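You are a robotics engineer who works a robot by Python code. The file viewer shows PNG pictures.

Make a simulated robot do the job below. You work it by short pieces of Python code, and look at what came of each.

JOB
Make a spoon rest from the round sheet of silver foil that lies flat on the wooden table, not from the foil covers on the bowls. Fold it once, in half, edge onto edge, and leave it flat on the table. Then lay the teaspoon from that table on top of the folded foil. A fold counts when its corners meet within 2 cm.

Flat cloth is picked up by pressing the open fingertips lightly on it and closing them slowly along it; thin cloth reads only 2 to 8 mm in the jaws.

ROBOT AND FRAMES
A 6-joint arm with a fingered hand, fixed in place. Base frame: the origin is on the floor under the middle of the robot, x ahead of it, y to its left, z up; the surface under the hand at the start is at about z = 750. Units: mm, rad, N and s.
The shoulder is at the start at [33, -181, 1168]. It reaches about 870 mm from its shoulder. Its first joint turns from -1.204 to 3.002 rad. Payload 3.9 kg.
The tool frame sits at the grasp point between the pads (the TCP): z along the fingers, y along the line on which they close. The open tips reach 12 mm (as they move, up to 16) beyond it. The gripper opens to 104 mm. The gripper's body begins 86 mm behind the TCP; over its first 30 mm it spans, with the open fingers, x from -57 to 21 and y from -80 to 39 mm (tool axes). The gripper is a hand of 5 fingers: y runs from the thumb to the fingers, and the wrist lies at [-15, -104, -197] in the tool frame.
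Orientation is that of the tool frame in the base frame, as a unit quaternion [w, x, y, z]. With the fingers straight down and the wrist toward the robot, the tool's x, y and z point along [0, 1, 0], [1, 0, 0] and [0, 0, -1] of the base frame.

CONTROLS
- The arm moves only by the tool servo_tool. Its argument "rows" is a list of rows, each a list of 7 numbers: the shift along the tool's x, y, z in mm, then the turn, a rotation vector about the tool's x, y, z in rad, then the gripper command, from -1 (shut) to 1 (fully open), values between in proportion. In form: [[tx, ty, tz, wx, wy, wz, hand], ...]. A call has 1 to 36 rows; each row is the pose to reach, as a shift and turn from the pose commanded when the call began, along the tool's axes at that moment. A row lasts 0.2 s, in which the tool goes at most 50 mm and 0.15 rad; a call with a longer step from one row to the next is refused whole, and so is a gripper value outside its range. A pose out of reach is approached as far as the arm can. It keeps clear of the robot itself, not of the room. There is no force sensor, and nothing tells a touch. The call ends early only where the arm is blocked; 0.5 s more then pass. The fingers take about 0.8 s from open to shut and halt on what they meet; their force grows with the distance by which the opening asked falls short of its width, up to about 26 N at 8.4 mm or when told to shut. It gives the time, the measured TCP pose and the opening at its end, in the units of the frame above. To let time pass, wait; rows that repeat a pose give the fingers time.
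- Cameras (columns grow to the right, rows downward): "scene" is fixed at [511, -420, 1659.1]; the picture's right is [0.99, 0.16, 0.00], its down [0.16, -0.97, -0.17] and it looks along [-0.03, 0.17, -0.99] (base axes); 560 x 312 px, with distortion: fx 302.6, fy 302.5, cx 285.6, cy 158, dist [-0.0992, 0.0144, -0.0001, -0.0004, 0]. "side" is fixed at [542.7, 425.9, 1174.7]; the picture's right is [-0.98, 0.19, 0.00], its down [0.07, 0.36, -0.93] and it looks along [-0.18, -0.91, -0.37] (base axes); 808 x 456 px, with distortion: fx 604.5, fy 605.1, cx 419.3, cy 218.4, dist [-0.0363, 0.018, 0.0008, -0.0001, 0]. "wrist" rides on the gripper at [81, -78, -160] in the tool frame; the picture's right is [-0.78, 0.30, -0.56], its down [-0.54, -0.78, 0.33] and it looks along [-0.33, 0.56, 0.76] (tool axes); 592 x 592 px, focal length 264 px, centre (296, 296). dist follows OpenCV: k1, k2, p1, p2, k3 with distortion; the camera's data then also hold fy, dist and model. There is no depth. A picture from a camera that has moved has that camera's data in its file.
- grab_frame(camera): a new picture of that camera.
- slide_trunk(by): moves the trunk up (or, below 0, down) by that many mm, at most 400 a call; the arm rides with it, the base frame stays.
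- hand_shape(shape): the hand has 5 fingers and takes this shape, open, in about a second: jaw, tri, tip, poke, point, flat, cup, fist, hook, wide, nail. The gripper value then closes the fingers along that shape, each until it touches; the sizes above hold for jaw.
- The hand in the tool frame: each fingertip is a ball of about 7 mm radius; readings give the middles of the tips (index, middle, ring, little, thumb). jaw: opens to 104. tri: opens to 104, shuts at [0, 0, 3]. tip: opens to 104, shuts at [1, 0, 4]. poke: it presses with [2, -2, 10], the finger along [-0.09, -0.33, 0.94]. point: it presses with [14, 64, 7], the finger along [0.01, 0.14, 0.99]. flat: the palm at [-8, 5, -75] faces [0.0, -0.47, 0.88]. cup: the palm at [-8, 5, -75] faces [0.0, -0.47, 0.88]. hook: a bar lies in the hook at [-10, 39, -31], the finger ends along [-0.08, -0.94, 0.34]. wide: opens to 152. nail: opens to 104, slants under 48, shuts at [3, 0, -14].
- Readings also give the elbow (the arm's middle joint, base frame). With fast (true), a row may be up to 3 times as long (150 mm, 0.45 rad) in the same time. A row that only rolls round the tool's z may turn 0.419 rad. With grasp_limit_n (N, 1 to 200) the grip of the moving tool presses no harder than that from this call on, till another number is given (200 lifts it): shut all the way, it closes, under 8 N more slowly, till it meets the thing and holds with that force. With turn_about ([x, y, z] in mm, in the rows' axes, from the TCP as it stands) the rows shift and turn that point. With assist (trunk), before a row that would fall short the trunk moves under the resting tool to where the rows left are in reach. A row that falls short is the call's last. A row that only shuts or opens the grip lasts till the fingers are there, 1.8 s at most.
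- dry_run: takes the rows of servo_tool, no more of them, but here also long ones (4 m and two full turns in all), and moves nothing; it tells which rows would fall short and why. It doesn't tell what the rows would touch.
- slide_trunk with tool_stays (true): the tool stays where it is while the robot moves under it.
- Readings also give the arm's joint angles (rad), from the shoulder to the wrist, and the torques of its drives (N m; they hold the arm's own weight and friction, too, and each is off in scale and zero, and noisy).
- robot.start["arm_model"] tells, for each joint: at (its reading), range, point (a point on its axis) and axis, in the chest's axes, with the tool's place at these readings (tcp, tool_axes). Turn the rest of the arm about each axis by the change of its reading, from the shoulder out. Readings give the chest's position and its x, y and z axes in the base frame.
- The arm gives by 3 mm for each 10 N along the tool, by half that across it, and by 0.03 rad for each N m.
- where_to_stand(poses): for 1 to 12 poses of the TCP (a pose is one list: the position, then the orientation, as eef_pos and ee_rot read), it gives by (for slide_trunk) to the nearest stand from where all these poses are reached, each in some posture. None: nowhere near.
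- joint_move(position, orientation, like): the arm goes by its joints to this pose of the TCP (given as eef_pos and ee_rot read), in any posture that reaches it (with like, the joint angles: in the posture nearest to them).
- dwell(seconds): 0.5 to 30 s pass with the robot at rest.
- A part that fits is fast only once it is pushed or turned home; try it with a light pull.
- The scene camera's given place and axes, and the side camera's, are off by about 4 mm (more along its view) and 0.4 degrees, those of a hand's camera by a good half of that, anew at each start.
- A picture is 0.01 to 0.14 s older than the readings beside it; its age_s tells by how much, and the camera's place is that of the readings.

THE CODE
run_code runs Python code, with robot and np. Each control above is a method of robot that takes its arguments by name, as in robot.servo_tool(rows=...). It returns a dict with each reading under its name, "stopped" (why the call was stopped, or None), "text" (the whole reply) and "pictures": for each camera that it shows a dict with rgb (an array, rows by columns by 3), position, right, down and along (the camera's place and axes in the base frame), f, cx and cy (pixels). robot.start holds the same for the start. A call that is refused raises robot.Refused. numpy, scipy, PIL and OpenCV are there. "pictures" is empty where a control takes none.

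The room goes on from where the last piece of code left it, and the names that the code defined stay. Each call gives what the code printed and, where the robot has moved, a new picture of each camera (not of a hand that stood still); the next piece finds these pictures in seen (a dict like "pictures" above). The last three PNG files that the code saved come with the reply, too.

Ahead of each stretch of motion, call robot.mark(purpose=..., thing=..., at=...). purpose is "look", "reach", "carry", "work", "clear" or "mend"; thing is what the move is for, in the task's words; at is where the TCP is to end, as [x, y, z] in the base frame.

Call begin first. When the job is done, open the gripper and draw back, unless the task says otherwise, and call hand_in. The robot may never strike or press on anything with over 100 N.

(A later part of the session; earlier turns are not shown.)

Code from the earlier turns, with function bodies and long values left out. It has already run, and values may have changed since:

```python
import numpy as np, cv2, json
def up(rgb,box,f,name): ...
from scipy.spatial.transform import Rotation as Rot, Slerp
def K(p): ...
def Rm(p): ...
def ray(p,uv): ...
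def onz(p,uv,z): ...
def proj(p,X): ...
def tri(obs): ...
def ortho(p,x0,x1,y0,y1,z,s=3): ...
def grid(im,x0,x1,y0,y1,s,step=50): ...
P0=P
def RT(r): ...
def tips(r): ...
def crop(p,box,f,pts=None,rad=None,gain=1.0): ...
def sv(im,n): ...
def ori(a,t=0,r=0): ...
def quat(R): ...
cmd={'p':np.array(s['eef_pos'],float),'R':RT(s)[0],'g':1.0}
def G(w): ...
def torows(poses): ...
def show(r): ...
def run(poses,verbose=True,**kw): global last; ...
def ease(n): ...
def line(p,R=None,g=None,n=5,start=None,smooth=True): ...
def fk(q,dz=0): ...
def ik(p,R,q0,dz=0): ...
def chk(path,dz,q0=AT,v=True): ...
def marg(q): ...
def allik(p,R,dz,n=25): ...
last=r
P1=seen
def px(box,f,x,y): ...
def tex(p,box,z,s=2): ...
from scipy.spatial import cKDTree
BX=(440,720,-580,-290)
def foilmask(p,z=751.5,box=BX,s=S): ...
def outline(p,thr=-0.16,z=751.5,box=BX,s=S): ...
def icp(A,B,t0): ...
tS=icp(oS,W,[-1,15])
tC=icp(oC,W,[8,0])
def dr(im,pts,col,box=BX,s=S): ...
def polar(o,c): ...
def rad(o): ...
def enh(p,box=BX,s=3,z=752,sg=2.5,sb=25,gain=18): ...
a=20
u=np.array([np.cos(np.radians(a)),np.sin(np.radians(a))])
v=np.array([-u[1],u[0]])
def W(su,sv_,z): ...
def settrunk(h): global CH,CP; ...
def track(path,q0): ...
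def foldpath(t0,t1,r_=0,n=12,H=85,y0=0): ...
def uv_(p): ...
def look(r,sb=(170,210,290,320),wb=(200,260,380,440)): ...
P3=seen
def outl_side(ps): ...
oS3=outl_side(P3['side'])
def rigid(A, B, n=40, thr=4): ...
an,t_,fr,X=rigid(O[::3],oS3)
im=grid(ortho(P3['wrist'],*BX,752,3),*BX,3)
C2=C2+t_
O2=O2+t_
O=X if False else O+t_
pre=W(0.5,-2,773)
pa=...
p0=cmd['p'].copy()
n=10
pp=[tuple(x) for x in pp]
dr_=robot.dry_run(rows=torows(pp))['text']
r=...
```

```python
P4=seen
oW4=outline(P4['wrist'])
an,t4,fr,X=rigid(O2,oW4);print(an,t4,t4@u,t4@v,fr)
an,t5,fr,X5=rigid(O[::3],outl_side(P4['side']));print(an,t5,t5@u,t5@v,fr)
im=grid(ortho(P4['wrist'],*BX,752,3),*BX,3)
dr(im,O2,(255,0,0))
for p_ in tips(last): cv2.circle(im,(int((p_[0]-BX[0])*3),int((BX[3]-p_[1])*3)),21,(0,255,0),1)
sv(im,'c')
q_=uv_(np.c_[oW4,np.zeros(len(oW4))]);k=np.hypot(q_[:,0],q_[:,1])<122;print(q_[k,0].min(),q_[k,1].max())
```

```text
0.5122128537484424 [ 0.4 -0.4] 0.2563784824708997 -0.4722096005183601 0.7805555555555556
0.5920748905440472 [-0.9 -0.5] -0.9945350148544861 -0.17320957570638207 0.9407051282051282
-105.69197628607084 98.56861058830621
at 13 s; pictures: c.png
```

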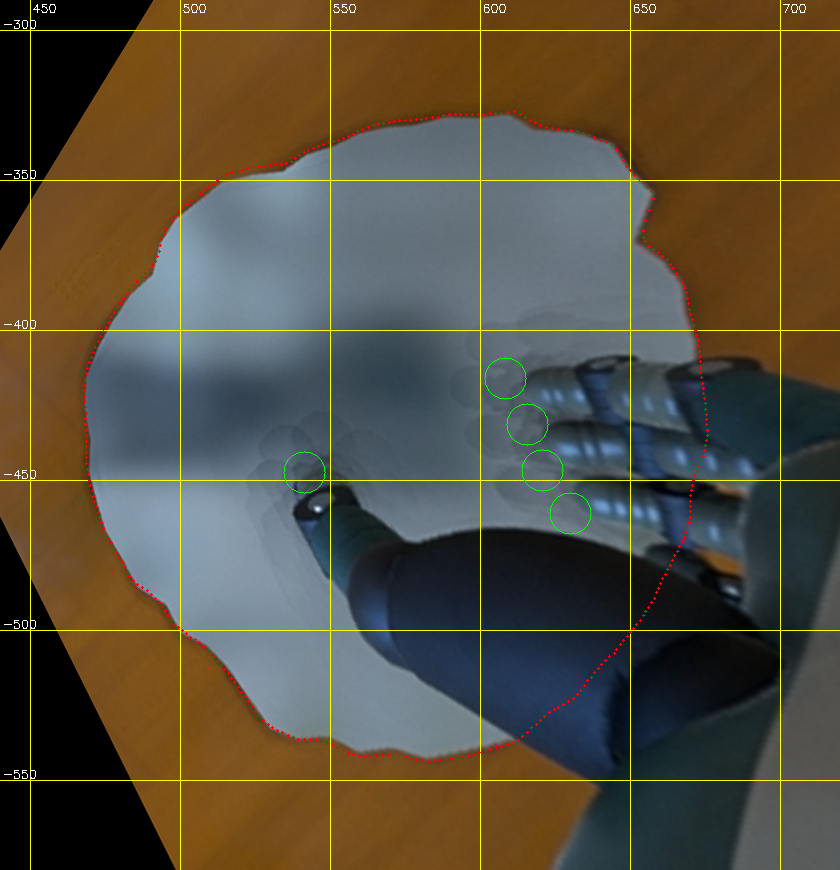

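```python
goal=W(-0.7,-2,759.8)
robot.mark(purpose='reach',thing='middle of the round foil (its fold line)',at=goal.round(1).tolist())
r=run(line(goal,ori(a,-1.5),n=5));print(uv_(tips(r)))
robot.mark(purpose='work',thing='pinch up the fold line of the round foil',at=goal.round(1).tolist())
r=run([(goal,cmd['R'],G(w)) for w in (56.5,53,49.5,46,42.5,39)]);print(uv_(tips(r)))
ps,pw=look(r,(210,190,380,320),(90,200,410,540))
```

```text
t 14.5 stopped None pos [ 576.  -433.5  762.1] err [1.  1.8 2.3] roterr(deg) [ 0.1  0.1 -0. ] w 59.9
 tips tool [[6.2, 35.8, 4.4], [-10.7, 37.3, 4.2], [-26.6, 36.9, 0.5], [-43.3, 40.6, -11.4], [-0.2, -38.1, 2.6]]
 tips world [[607.6, -415.4, 758.6], [614.8, -430.8, 758.8], [619.8, -445.9, 762.4], [628.7, -460.5, 774.4], [540.3, -446.7, 758.6]]
 q [-0.494, 2.063, 0.0, 1.494, -0.154, 0.351, 1.957] tau [9.22, 8.29, -0.34, -4.65, 0.66, -0.25, -0.18]
[[ 36.8   5.5 758.6]
 [ 38.3 -11.4 758.8]
 [ 37.8 -27.3 762.4]
 [ 41.1 -44.  774.4]
 [-37.1  -0.8 758.6]]
t 18.0 stopped None pos [ 575.2 -433.7  762.2] err [0.2 1.6 2.4] roterr(deg) [ 0.2 -0.  -0. ] w 36.8
 tips tool [[5.7, 27.1, 3.9], [-11.5, 27.2, 4.4], [-27.9, 26.5, 1.4], [-43.1, 27.1, -11.9], [0.3, -22.3, 2.3]]
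 tips world [[598.8, -419.1, 759.1], [604.8, -435.2, 758.5], [609.7, -450.9, 761.5], [615.1, -465.1, 774.7], [554.2, -441.0, 759.3]]
 q [-0.492, 2.059, 0.0, 1.497, -0.15, 0.347, 1.95] tau [9.7, 8.34, -0.39, -4.86, 0.68, -0.07, -0.13]
[[ 27.3   5.1 759.1]
 [ 27.4 -12.1 758.5]
 [ 26.6 -28.5 761.5]
 [ 26.8 -43.7 774.7]
 [-22.2  -0.3 759.3]]
at 18 s; pictures: scene, wrist, side, a.png, b.png
```

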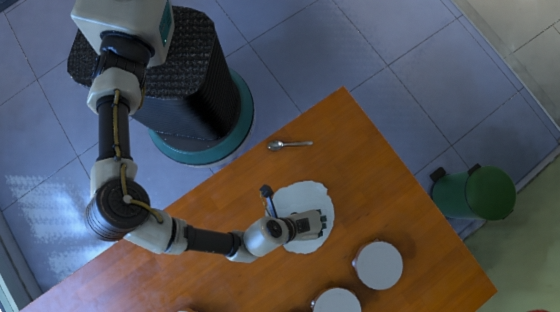

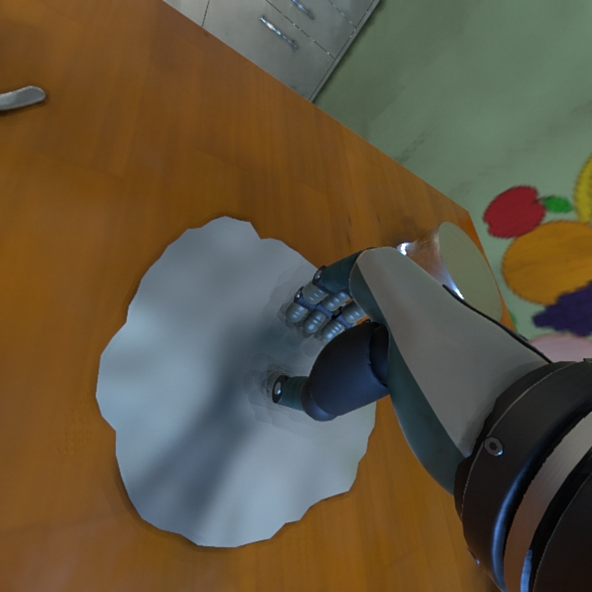

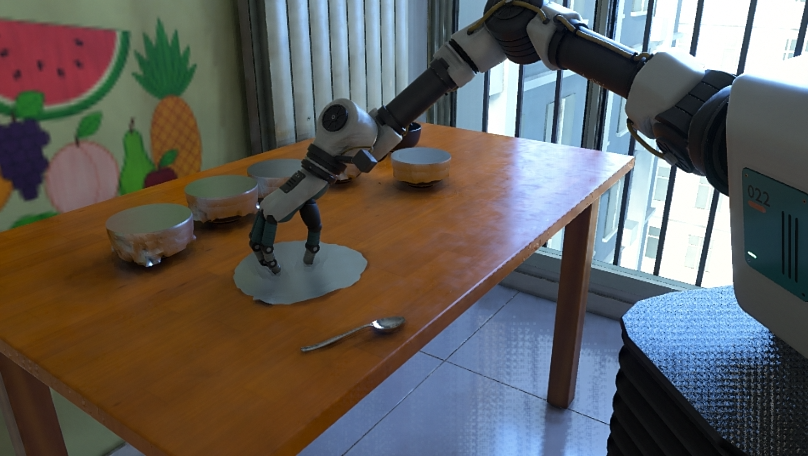

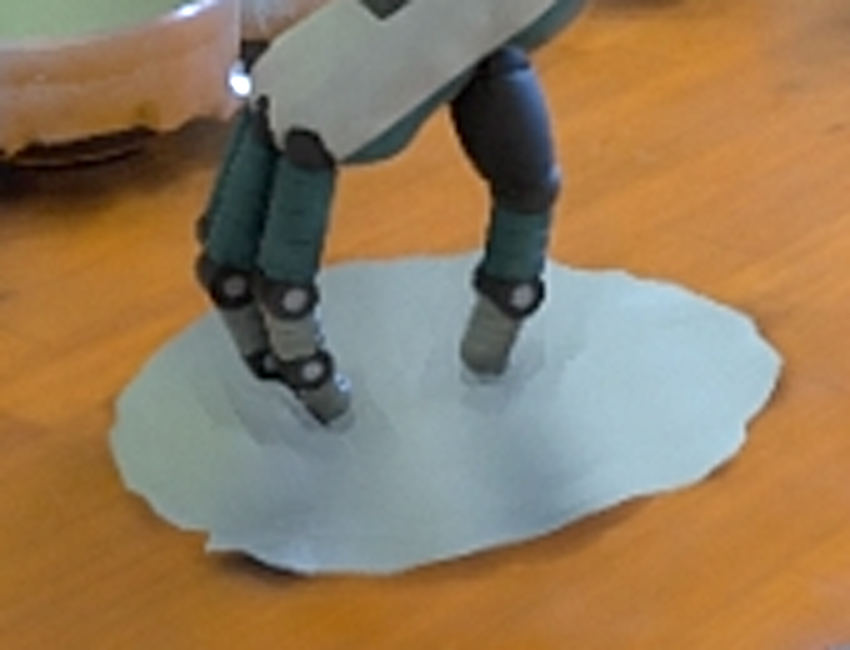

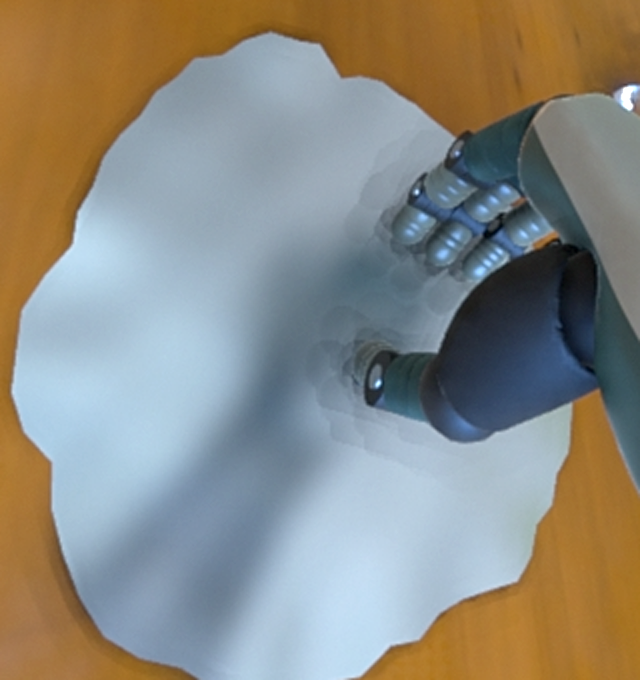

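```python
P5=seen
oW5=outline(P5['wrist'])
an,t5,fr,X5=rigid(O2,oW5,n=60,thr=3);print(an,t5,t5@u,t5@v,fr)
im=grid(ortho(P5['wrist'],*BX,752,3),*BX,3)
dr(im,X5,(255,0,0))
for p_ in tips(last): cv2.circle(im,(int((p_[0]-BX[0])*3),int((BX[3]-p_[1])*3)),21,(0,255,0),1)
sv(im,'c')
sv(crop(P5['side'],(255,232,335,287),12,None,7,1.7),'a')
sv(crop(P5['wrist'],(230,270,370,430),6,None,7,1.4),'b')
for Pa,Pb,nm in ((P5,P0,'5-0'),(P5,P1,'5-1'),(P4,P1,'4-1'),(P3,P1,'3-1'),(P5,P3,'5-3')):
  for box in [(660,740,-340,-250)]:
    sc=[]
    for z in np.arange(745,756,.25):
        A=tex(Pa['wrist'],box,z);B=tex(Pb['wrist'],box,z)
        sc.append((round(float(np.corrcoef(A.ravel(),B.ravel())[0,1]),3),float(z)))
    print(nm,sorted(sc)[::-1][:2])
```

```text
3.294434134932758 [-11.2   2.8] -9.553235101560606 6.478112436480107 0.6
5-0 [(0.781, 751.0), (0.781, 750.75)]
5-1 [(0.789, 752.25), (0.789, 752.0)]
4-1 [(0.742, 749.75), (0.742, 749.5)]
3-1 [(0.766, 750.25), (0.764, 750.5)]
5-3 [(0.668, 748.0), (0.665, 748.5)]
at 18 s; pictures: c.png, a.png, b.png
```

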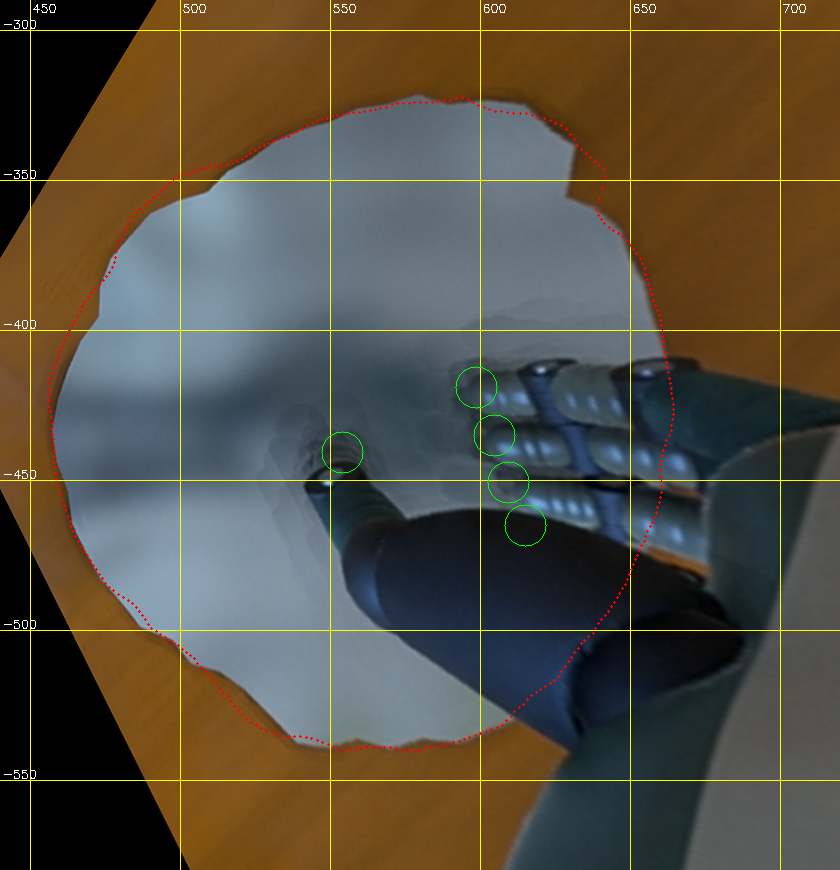

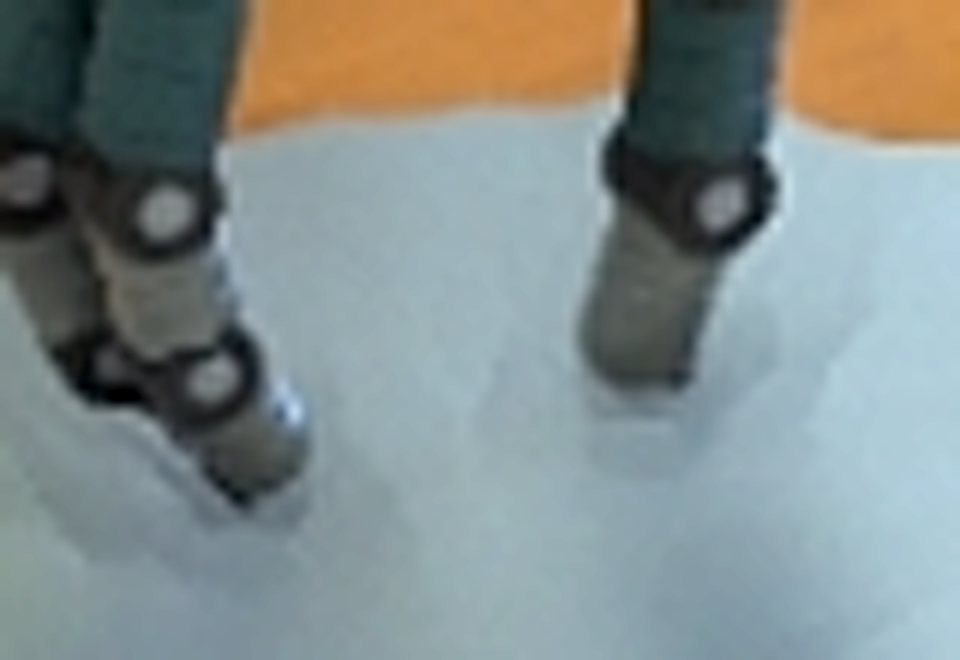

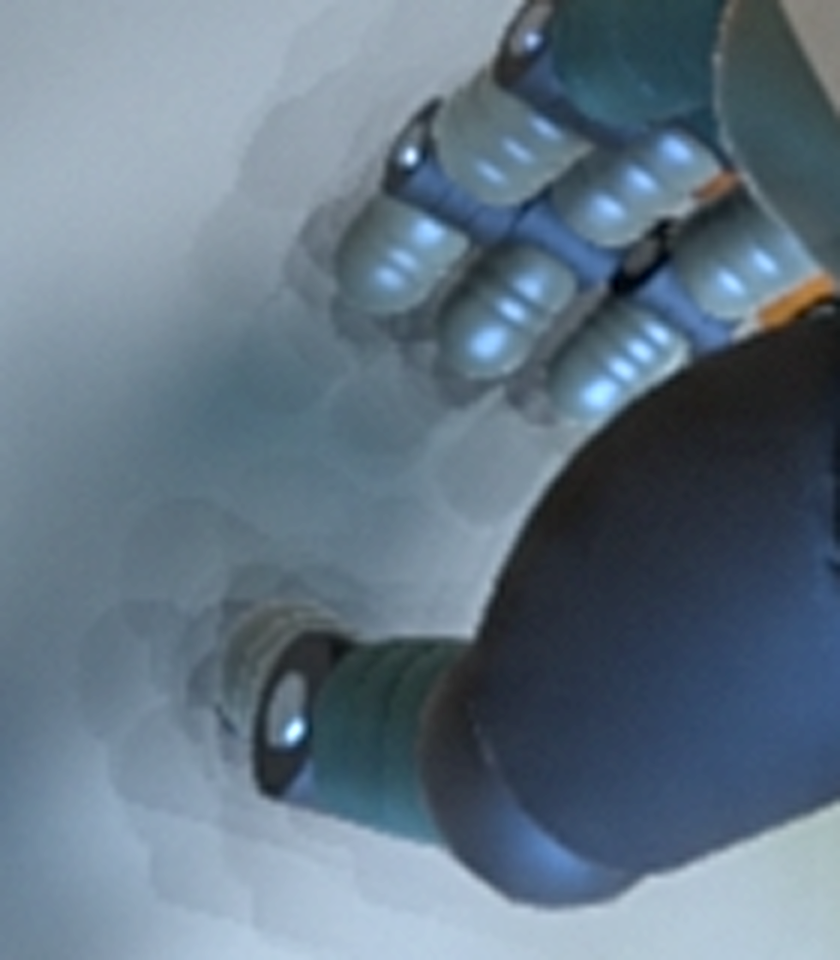

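```python
def rot2(an): an=np.radians(an);return np.array([[np.cos(an),-np.sin(an)],[np.sin(an),np.cos(an)]])
MODEL=O2-C2   # outline about its centre, own axis at 20 deg
def fitsheet(B,c0,angs=range(-12,19,3)):
    T=cKDTree(B);best=None
    for a0 in angs:
        an=float(a0);c=np.array(c0,float)
        for i in range(40):
            X=MODEL@rot2(an).T+c;d,j=T.query(X);k=d<(10 if i<12 else 3)
            A0=MODEL[k];B0=B[j[k]];H=(A0-A0.mean(0)).T@(B0-B0.mean(0));an=np.degrees(np.arctan2(H[0,1]-H[1,0],H[0,0]+H[1,1]));c=B0.mean(0)-rot2(an)@A0.mean(0)
        sc=np.minimum(d,3).mean()
        if best is None or sc<best[0]: best=(round(sc,2),round(an,1),c)
    return best
fw=fitsheet(oW5,C2+t5);print(fw);print(fitsheet(outline(P5['scene'])+tC[0],C2+t5))
im=grid(ortho(P5['wrist'],*BX,752,3),*BX,3);dr(im,MODEL@rot2(fw[1]).T+fw[2],(255,0,0));sv(im,'c')
```

```text
(np.float64(1.06), np.float64(11.4), array([ 565.3, -431.5]))
(np.float64(1.06), np.float64(10.8), array([ 566.6, -431.1]))
at 18 s; pictures: c.png
```

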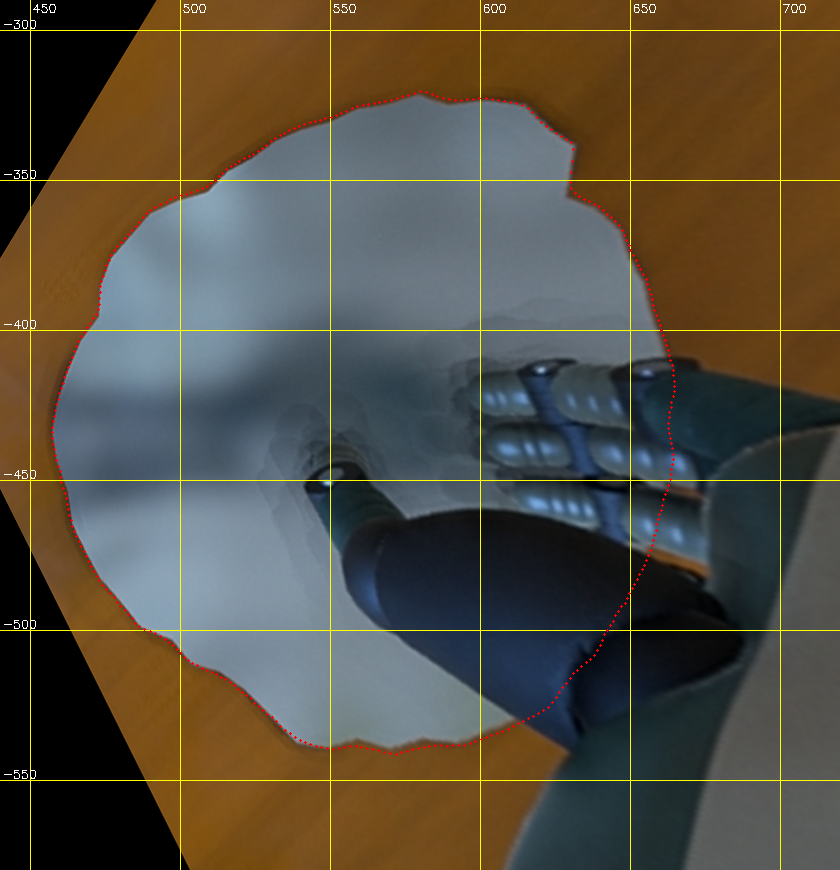

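```python
def setframe(c,ang):
    global C2,a,u,v
    C2=np.array(c,float);a=ang;u=np.array([np.cos(np.radians(a)),np.sin(np.radians(a))]);v=np.array([-u[1],u[0]])
setframe([565.5,-431.4],31.0)
top=W(-0.5,-2,771);goal=W(-0.5,-2,757)
Rg=ori(a,-1.5)
p0=cmd['p'].copy();R_0=cmd['R'];g0=cmd['g'];sl=Slerp([0,1],Rot.concatenate([R_0,Rg]))
ks=[0,0.08,0.3,0.6,0.88,1,1,1,1,1];zs=[766,771,773,774,773,770,766,762,759,757]
pp=[(np.r_[(p0+(goal-p0)*k)[:2],z],sl(k),g0+(G(88)-g0)*k) for k,z in zip(ks,zs)]
dr_=robot.dry_run(rows=torows(pp))['text'];print(dr_)
robot.mark(purpose='mend',thing='set the fingertips anew on the middle of the round foil',at=goal.round(1).tolist())
r=run(pp);print(uv_(tips(r)))
ps,pw=look(r,(210,190,380,320),(90,200,410,540))
```

```text
every row is in reach
fingertips at the last pose, as now bent (base frame): [[585.0, -414.0, 754.0], [594.0, -429.0, 754.0], [602.0, -442.0, 757.0], [612.0, -455.0, 770.0], [542.0, -447.0, 754.0]]
t 21.0 stopped None pos [ 565.8 -431.9  761.5] err [-0.3  1.5  4.5] roterr(deg) [-0.   0.5  0. ] w 87.7
 tips tool [[7.0, 51.2, 3.6], [-11.1, 51.3, 3.9], [-27.7, 51.8, 0.5], [-43.1, 49.7, -15.0], [0.4, -52.7, 3.0]]
 tips world [[606.1, -399.5, 758.9], [615.5, -414.9, 758.5], [624.5, -428.9, 761.9], [630.4, -443.4, 777.3], [520.5, -458.7, 757.5]]
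 q [-0.52, 2.063, 0.0, 1.457, -0.03, 0.492, 1.682] tau [8.2, 7.14, -0.29, -4.45, 0.49, -0.34, -0.23]
[[ 51.3   6.4 758.9]
 [ 51.4 -11.7 758.5]
 [ 51.8 -28.3 761.9]
 [ 49.4 -43.7 777.3]
 [-52.6  -0.2 757.5]]
at 21 s; pictures: scene, wrist, side, a.png, b.png
```

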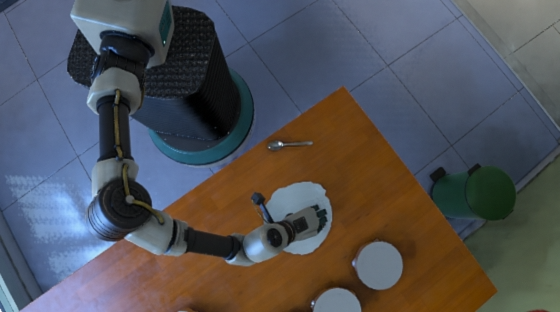

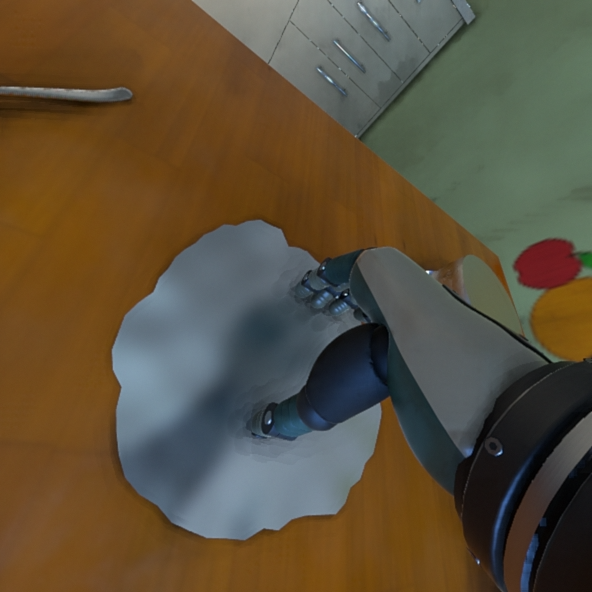

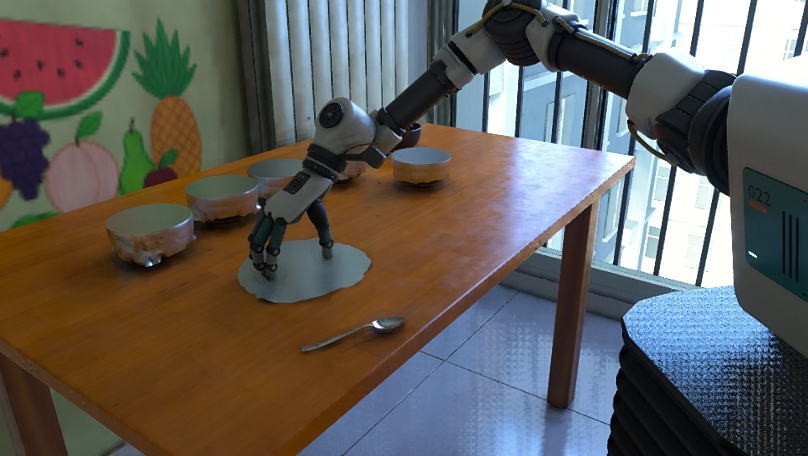

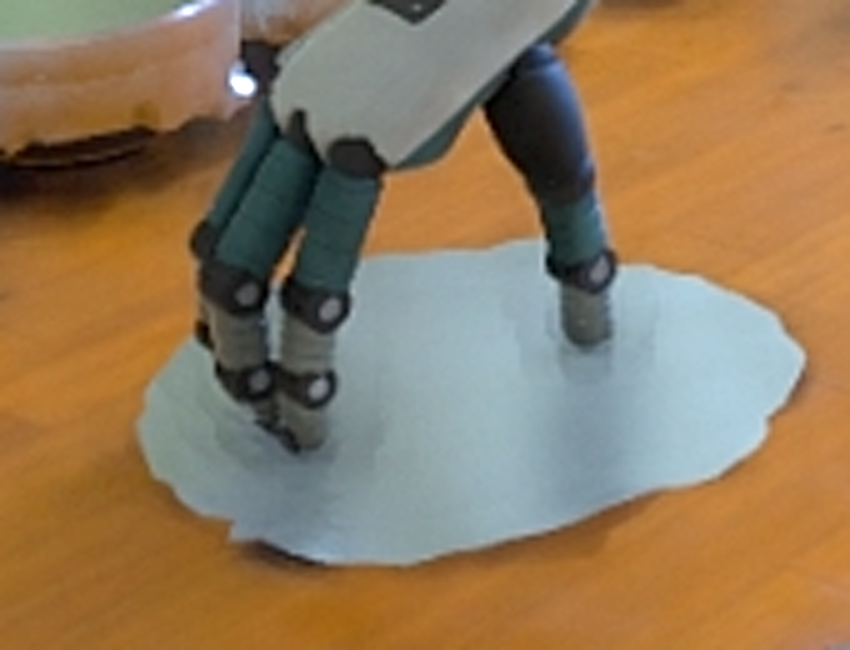

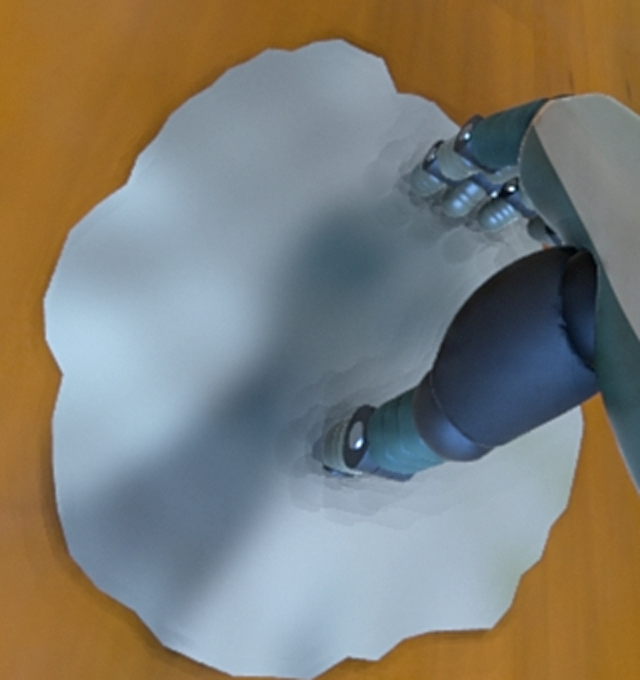

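```python
P6=seen
print(fitsheet(outline(P6['wrist']),C2))
robot.mark(purpose='work',thing='pinch up the fold line of the round foil',at=goal.round(1).tolist())
r=run([(goal,cmd['R'],G(w)) for w in (84,80,76,72,68)]);print(uv_(tips(r)))
ps,pw=look(r,(210,190,380,320),(90,200,410,540))
print(fitsheet(outline(pw),C2))
```

```text
(np.float64(1.11), np.float64(10.1), array([ 561.4, -435.3]))
t 23.4 stopped None pos [ 565.8 -433.1  761.8] err [-0.3  0.3  4.8] roterr(deg) [-0.1  0.5  0. ] w 68.6
 tips tool [[6.1, 35.8, 4.3], [-11.5, 38.9, 3.3], [-27.1, 36.2, 1.6], [-41.8, 38.1, -11.6], [-0.1, -47.2, 3.1]]
 tips world [[593.4, -409.4, 758.1], [605.1, -422.9, 759.1], [610.8, -437.7, 760.7], [619.8, -449.4, 773.9], [525.4, -457.5, 757.9]]
 q [-0.52, 2.066, 0.0, 1.454, -0.033, 0.494, 1.688] tau [8.16, 7.74, -0.34, -3.37, 0.6, -0.28, -0.18]
[[ 35.2   4.5 758.1]
 [ 38.3 -13.1 759.1]
 [ 35.6 -28.7 760.7]
 [ 37.3 -43.4 773.9]
 [-47.8  -1.7 757.9]]
(np.float64(1.97), np.float64(9.5), array([ 580.4, -421.9]))
at 24 s; pictures: scene, wrist, side, a.png, b.png
```

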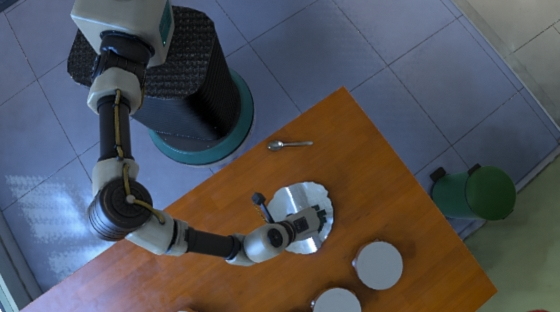

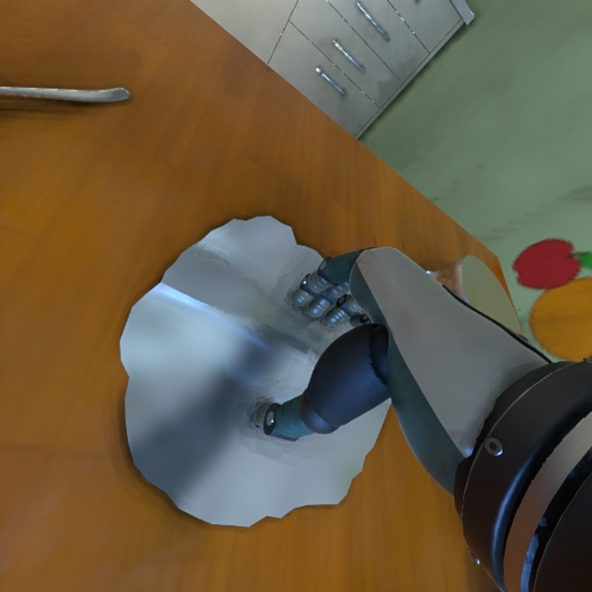

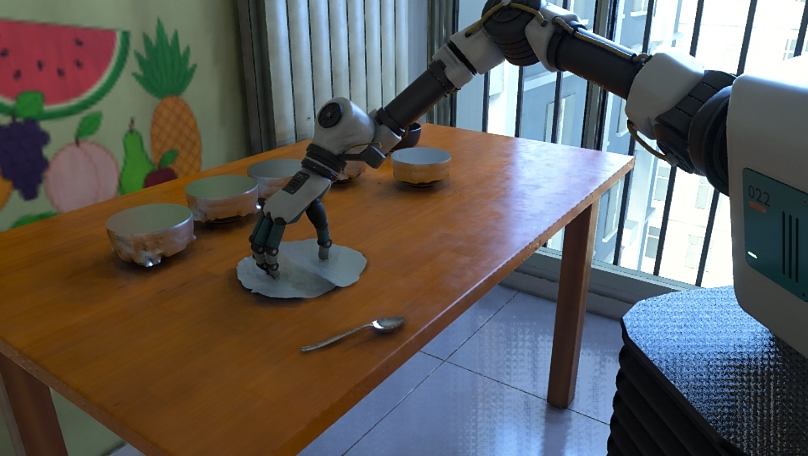

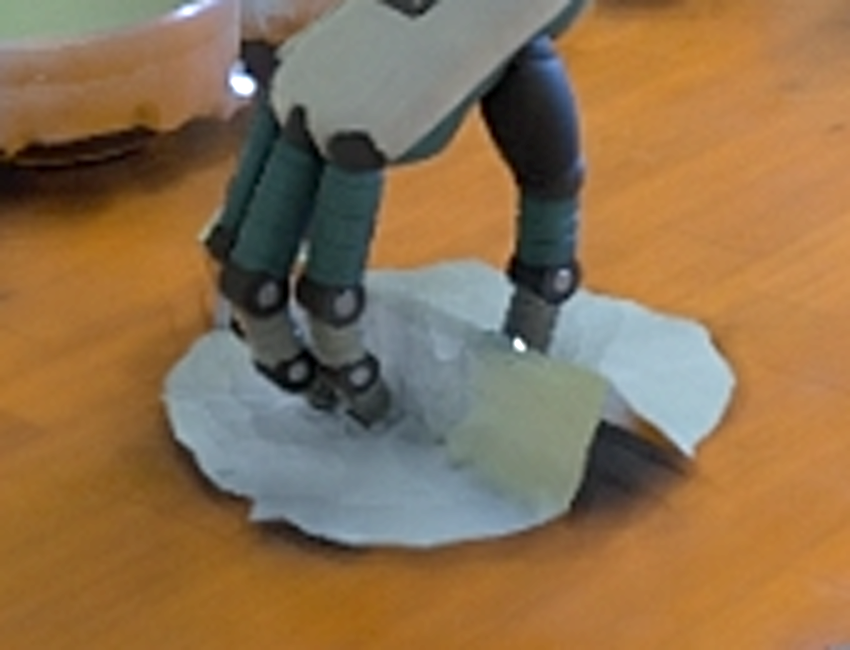

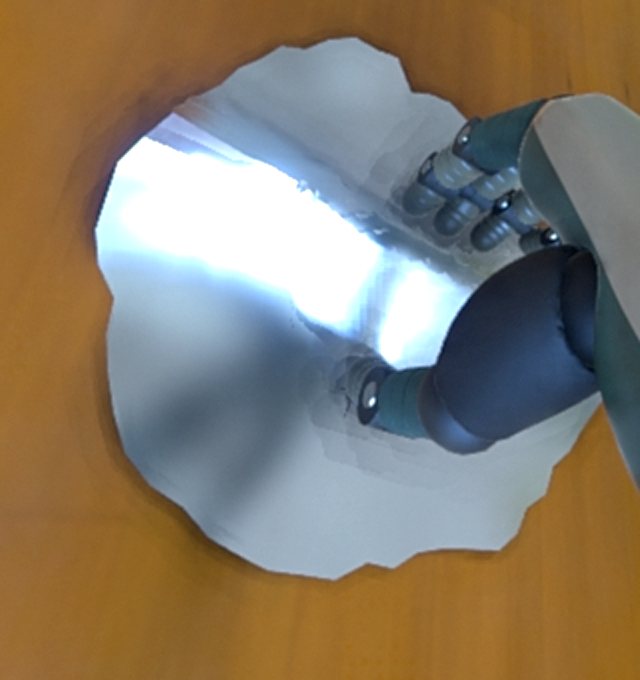

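```python
psA,pwA=ps,pw
P7=seen
g=robot.grab_frame(camera='wrist');print(g['text'])
ps,pw=look(r,(210,190,380,320),(90,200,410,540))
sc_=robot.grab_frame(camera='scene')['pictures']['scene']
im=np.hstack([grid(ortho(pw,*BX,752,2),*BX,2),grid(ortho(sc_,*BX,752,2),*BX,2)]);sv(im,'c')
```

```text
taken
at 25 s; pictures: a.png, b.png, c.png
```

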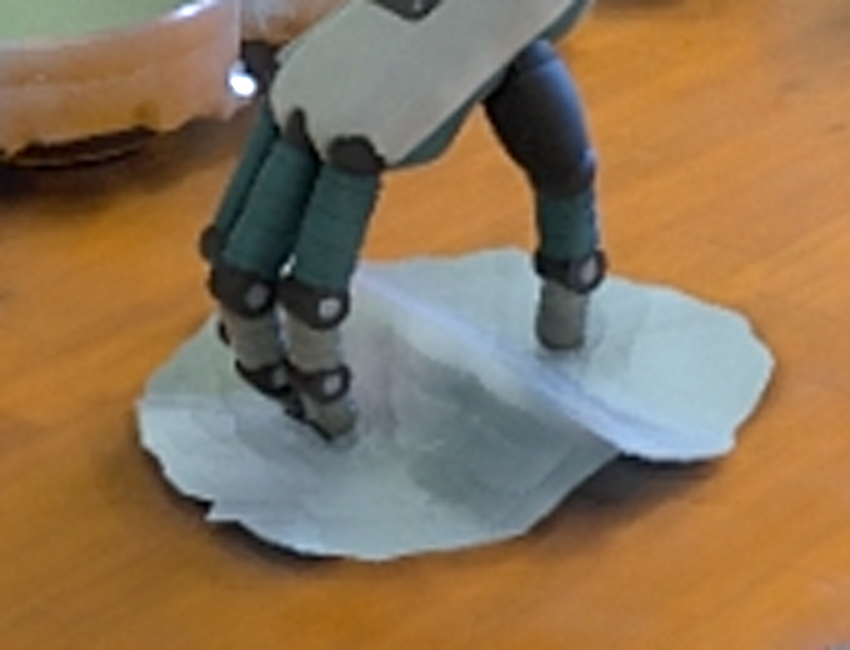

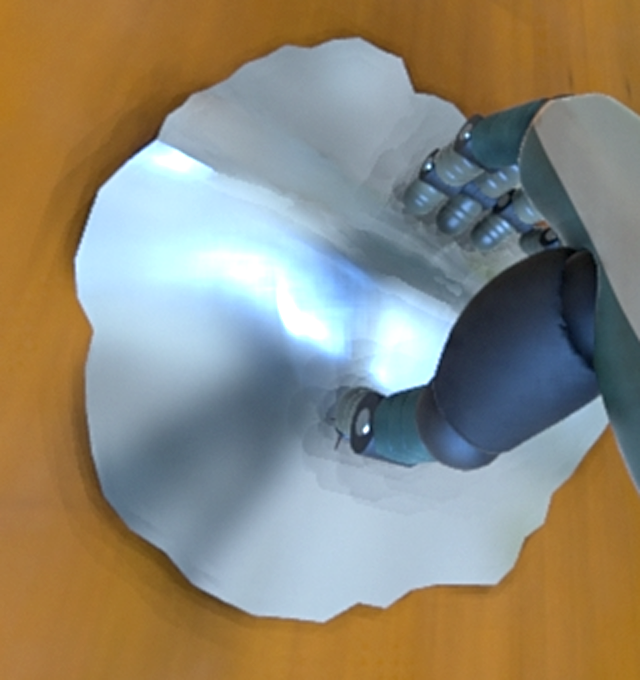

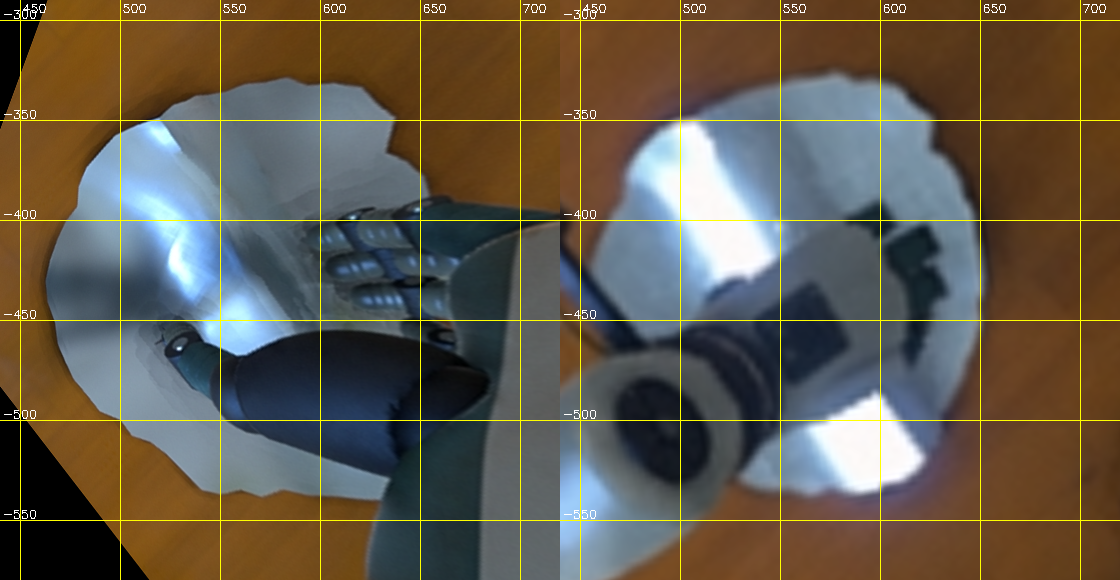

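```python
fr=[robot.grab_frame(camera='side')['pictures']['side'] for i in range(6)]
ims=[crop(p,(220,220,380,310),3,None,7,1.6) for p in fr]
sv(np.vstack([np.hstack(ims[:2]),np.hstack(ims[2:4]),np.hstack(ims[4:])]),'a')
print(g.keys())
```

```text
dict_keys(['stopped', 'text', 'taken', 'pictures'])
at 25 s; pictures: a.png
```

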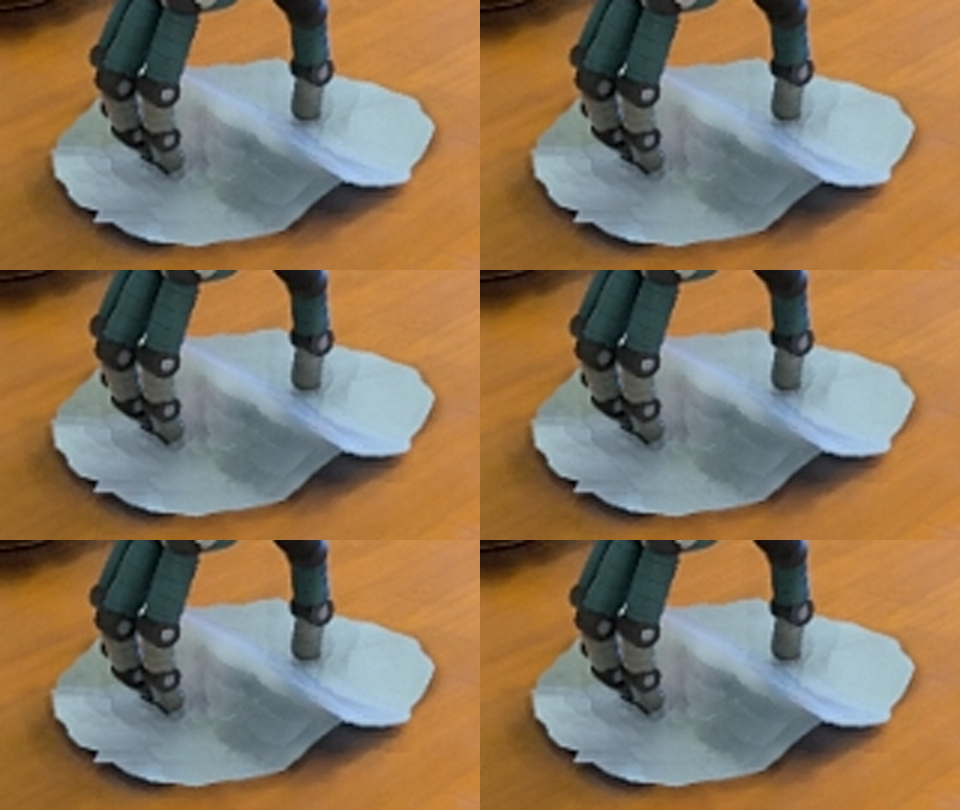

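```python
print(robot.dry_run(rows=[[0,0,0,0,0,0,cmd['g']]])['text'])
sd=fr[-1]
def sidefix(p):
    # small turn of the side camera that makes it agree with the hand camera on the table
    q=dict(p);X0=np.array([575,-433,751.5]);X1=X0-np.r_[tS[0],0]
    v0=X0-p['position'];v1=X1-p['position'];ax=np.cross(v1/np.linalg.norm(v1),v0/np.linalg.norm(v0))
    Rf=Rot.from_rotvec(ax)
    for k in('right','down','along'): q[k]=Rf.apply(p[k])
    return q
def scenefix(p):
    q=dict(p);q['position']=np.array(p['position'])+np.r_[tC[0],0];return q
sdf=sidefix(sd)
sv(crop(sd,(228,230,372,308),7,None,7,1.6),'a');sv(crop(pw,(115,205,405,525),3,None,7,1.2),'b');sv(crop(psA,(228,222,372,308),7,None,7,1.6),'c')
```

```text
every row is in reach
fingertips at the last pose, as now bent (base frame): [[597.0, -407.0, 755.0], [606.0, -421.0, 755.0], [615.0, -435.0, 758.0], [623.0, -447.0, 772.0], [528.0, -455.0, 754.0]]
at 25 s; pictures: scene, wrist, side, a.png, b.png, c.png
```

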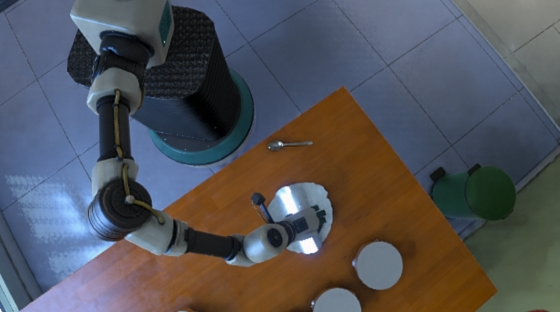

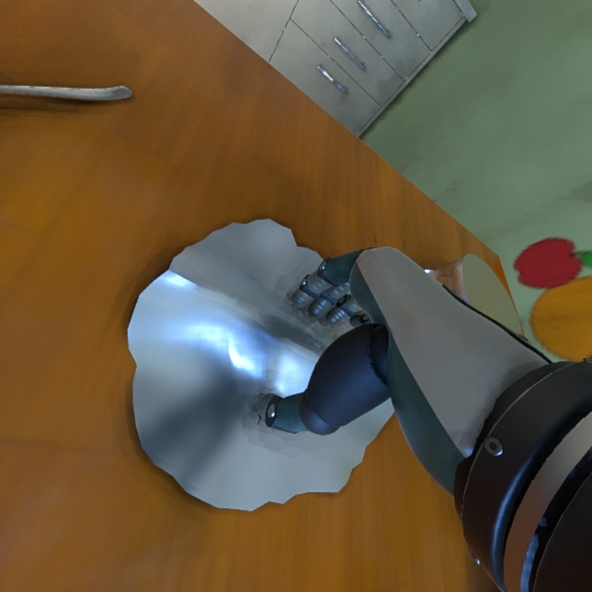

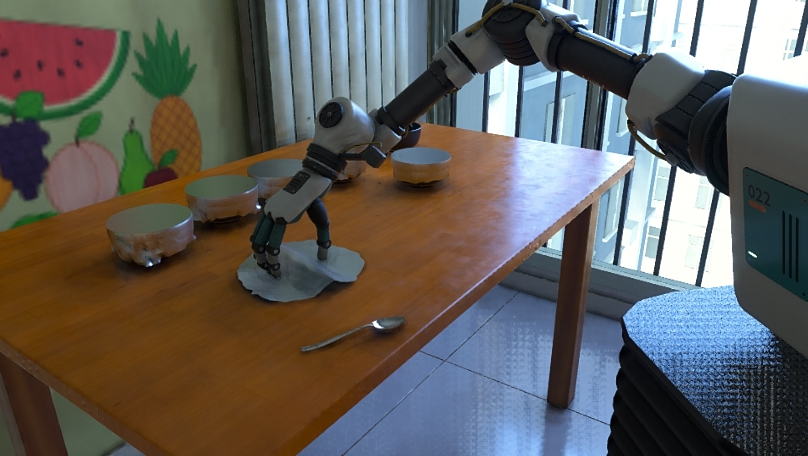

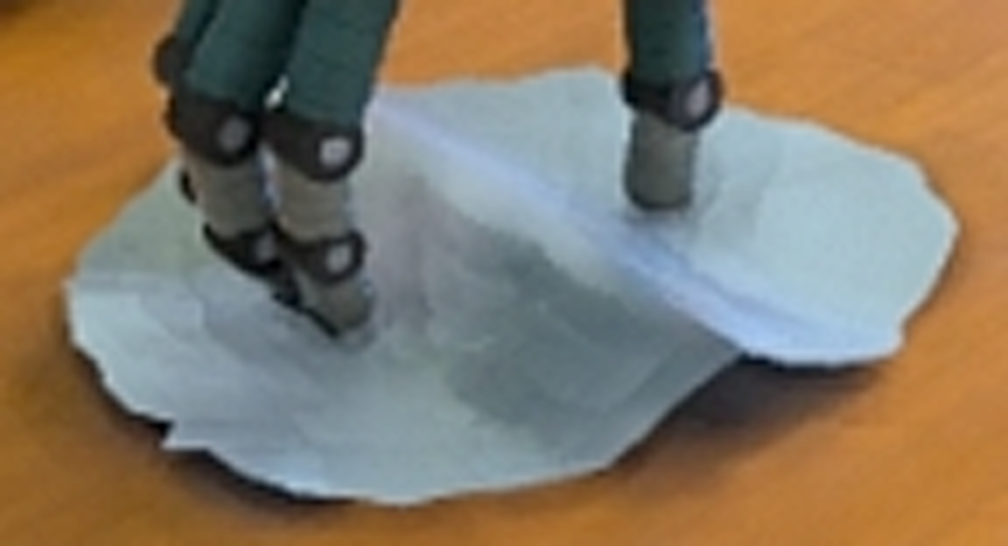

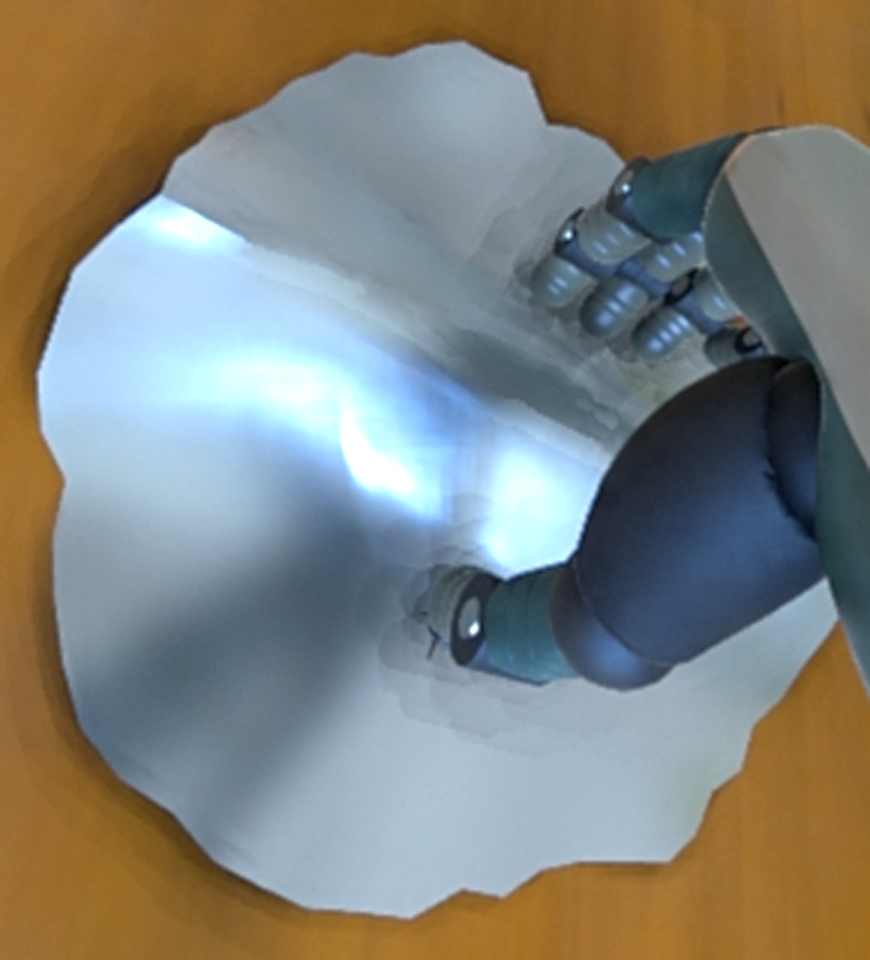

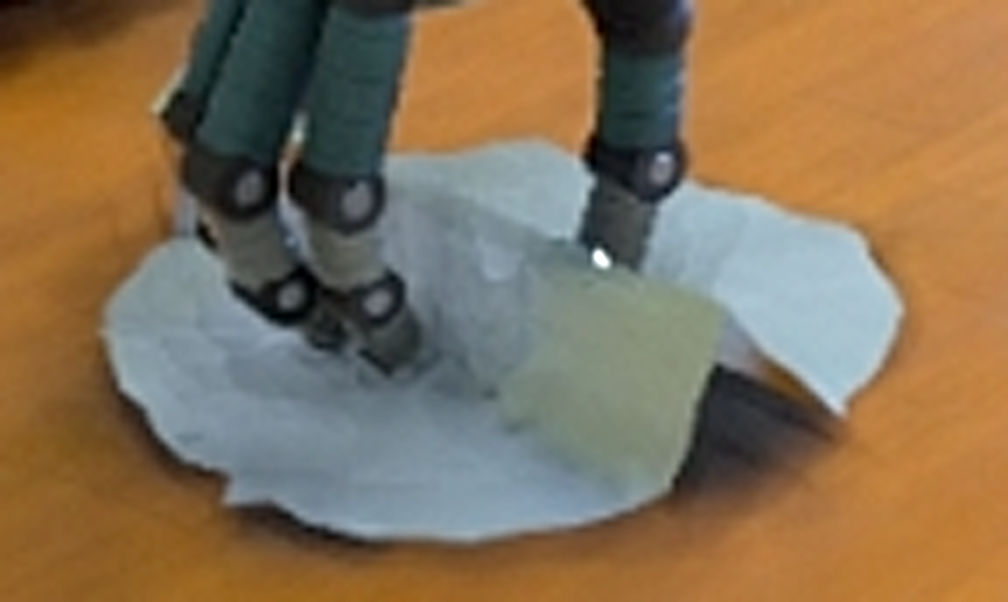

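```python
P8=seen
bs=(228,230);bw=(115,205)
for nm,s_,w_ in [('lip',(163,446),(527,72)),('notch',(178,427),(548,124)),('c3',(402,505),(355,53)),('nearnotch',(903,333),(65,480)),('kink',(745,350),(162,195)),('farval',(610,467),(215,126)),('near1',(958,228),(80,722)),('c',(600,66),(672,862))]:
    X,e=tri([(sdf,px(bs,7,*s_)),(pw,px(bw,3,*w_))]);print(nm,X,e,uv_(X))
# same for the flat sheet before closing, as a reference
sv(crop(P6['side'],(228,230,380,308),6,None,7,1.6),'a');sv(crop(P6['wrist'],(100,205,400,545),3,None,7,1.2),'b')
print(uv_(np.array([[597,-407,755],[606,-421,755],[528,-455,754.]])))
```

```text
lip [ 632.8 -350.1  757. ] [0.8, 0.8] [[ 99.5  35.  757. ]]
notch [ 631.8 -366.2  753.1] [0.1, 0.1] [[ 90.4  21.7 753.1]]
c3 [ 585.6 -328.2  750.9] [1.0, 1.0] [[ 70.4  78.1 750.9]]
nearnotch [ 480.1 -392.5  746.2] [0.9, 0.9] [[-53.2  77.4 746.2]]
kink [ 515.4 -353.8  765.6] [1.0, 1.0] [[ -3.   92.4 765.6]]
farval [ 542.6 -336.7  749.7] [3.0, 3.0] [[ 29.1  93.  749.7]]
near1 [ 463.8 -429.4  752.2] [1.0, 1.0] [[-86.1  54.1 752.2]]
c [ 541.3 -535.5  751.9] [0.0, 0.0] [[-74.4 -76.7 751.9]]
[[ 39.6   4.7 755. ]
 [ 40.1 -11.9 755. ]
 [-44.3  -0.9 754. ]]
at 25 s; pictures: a.png, b.png
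```

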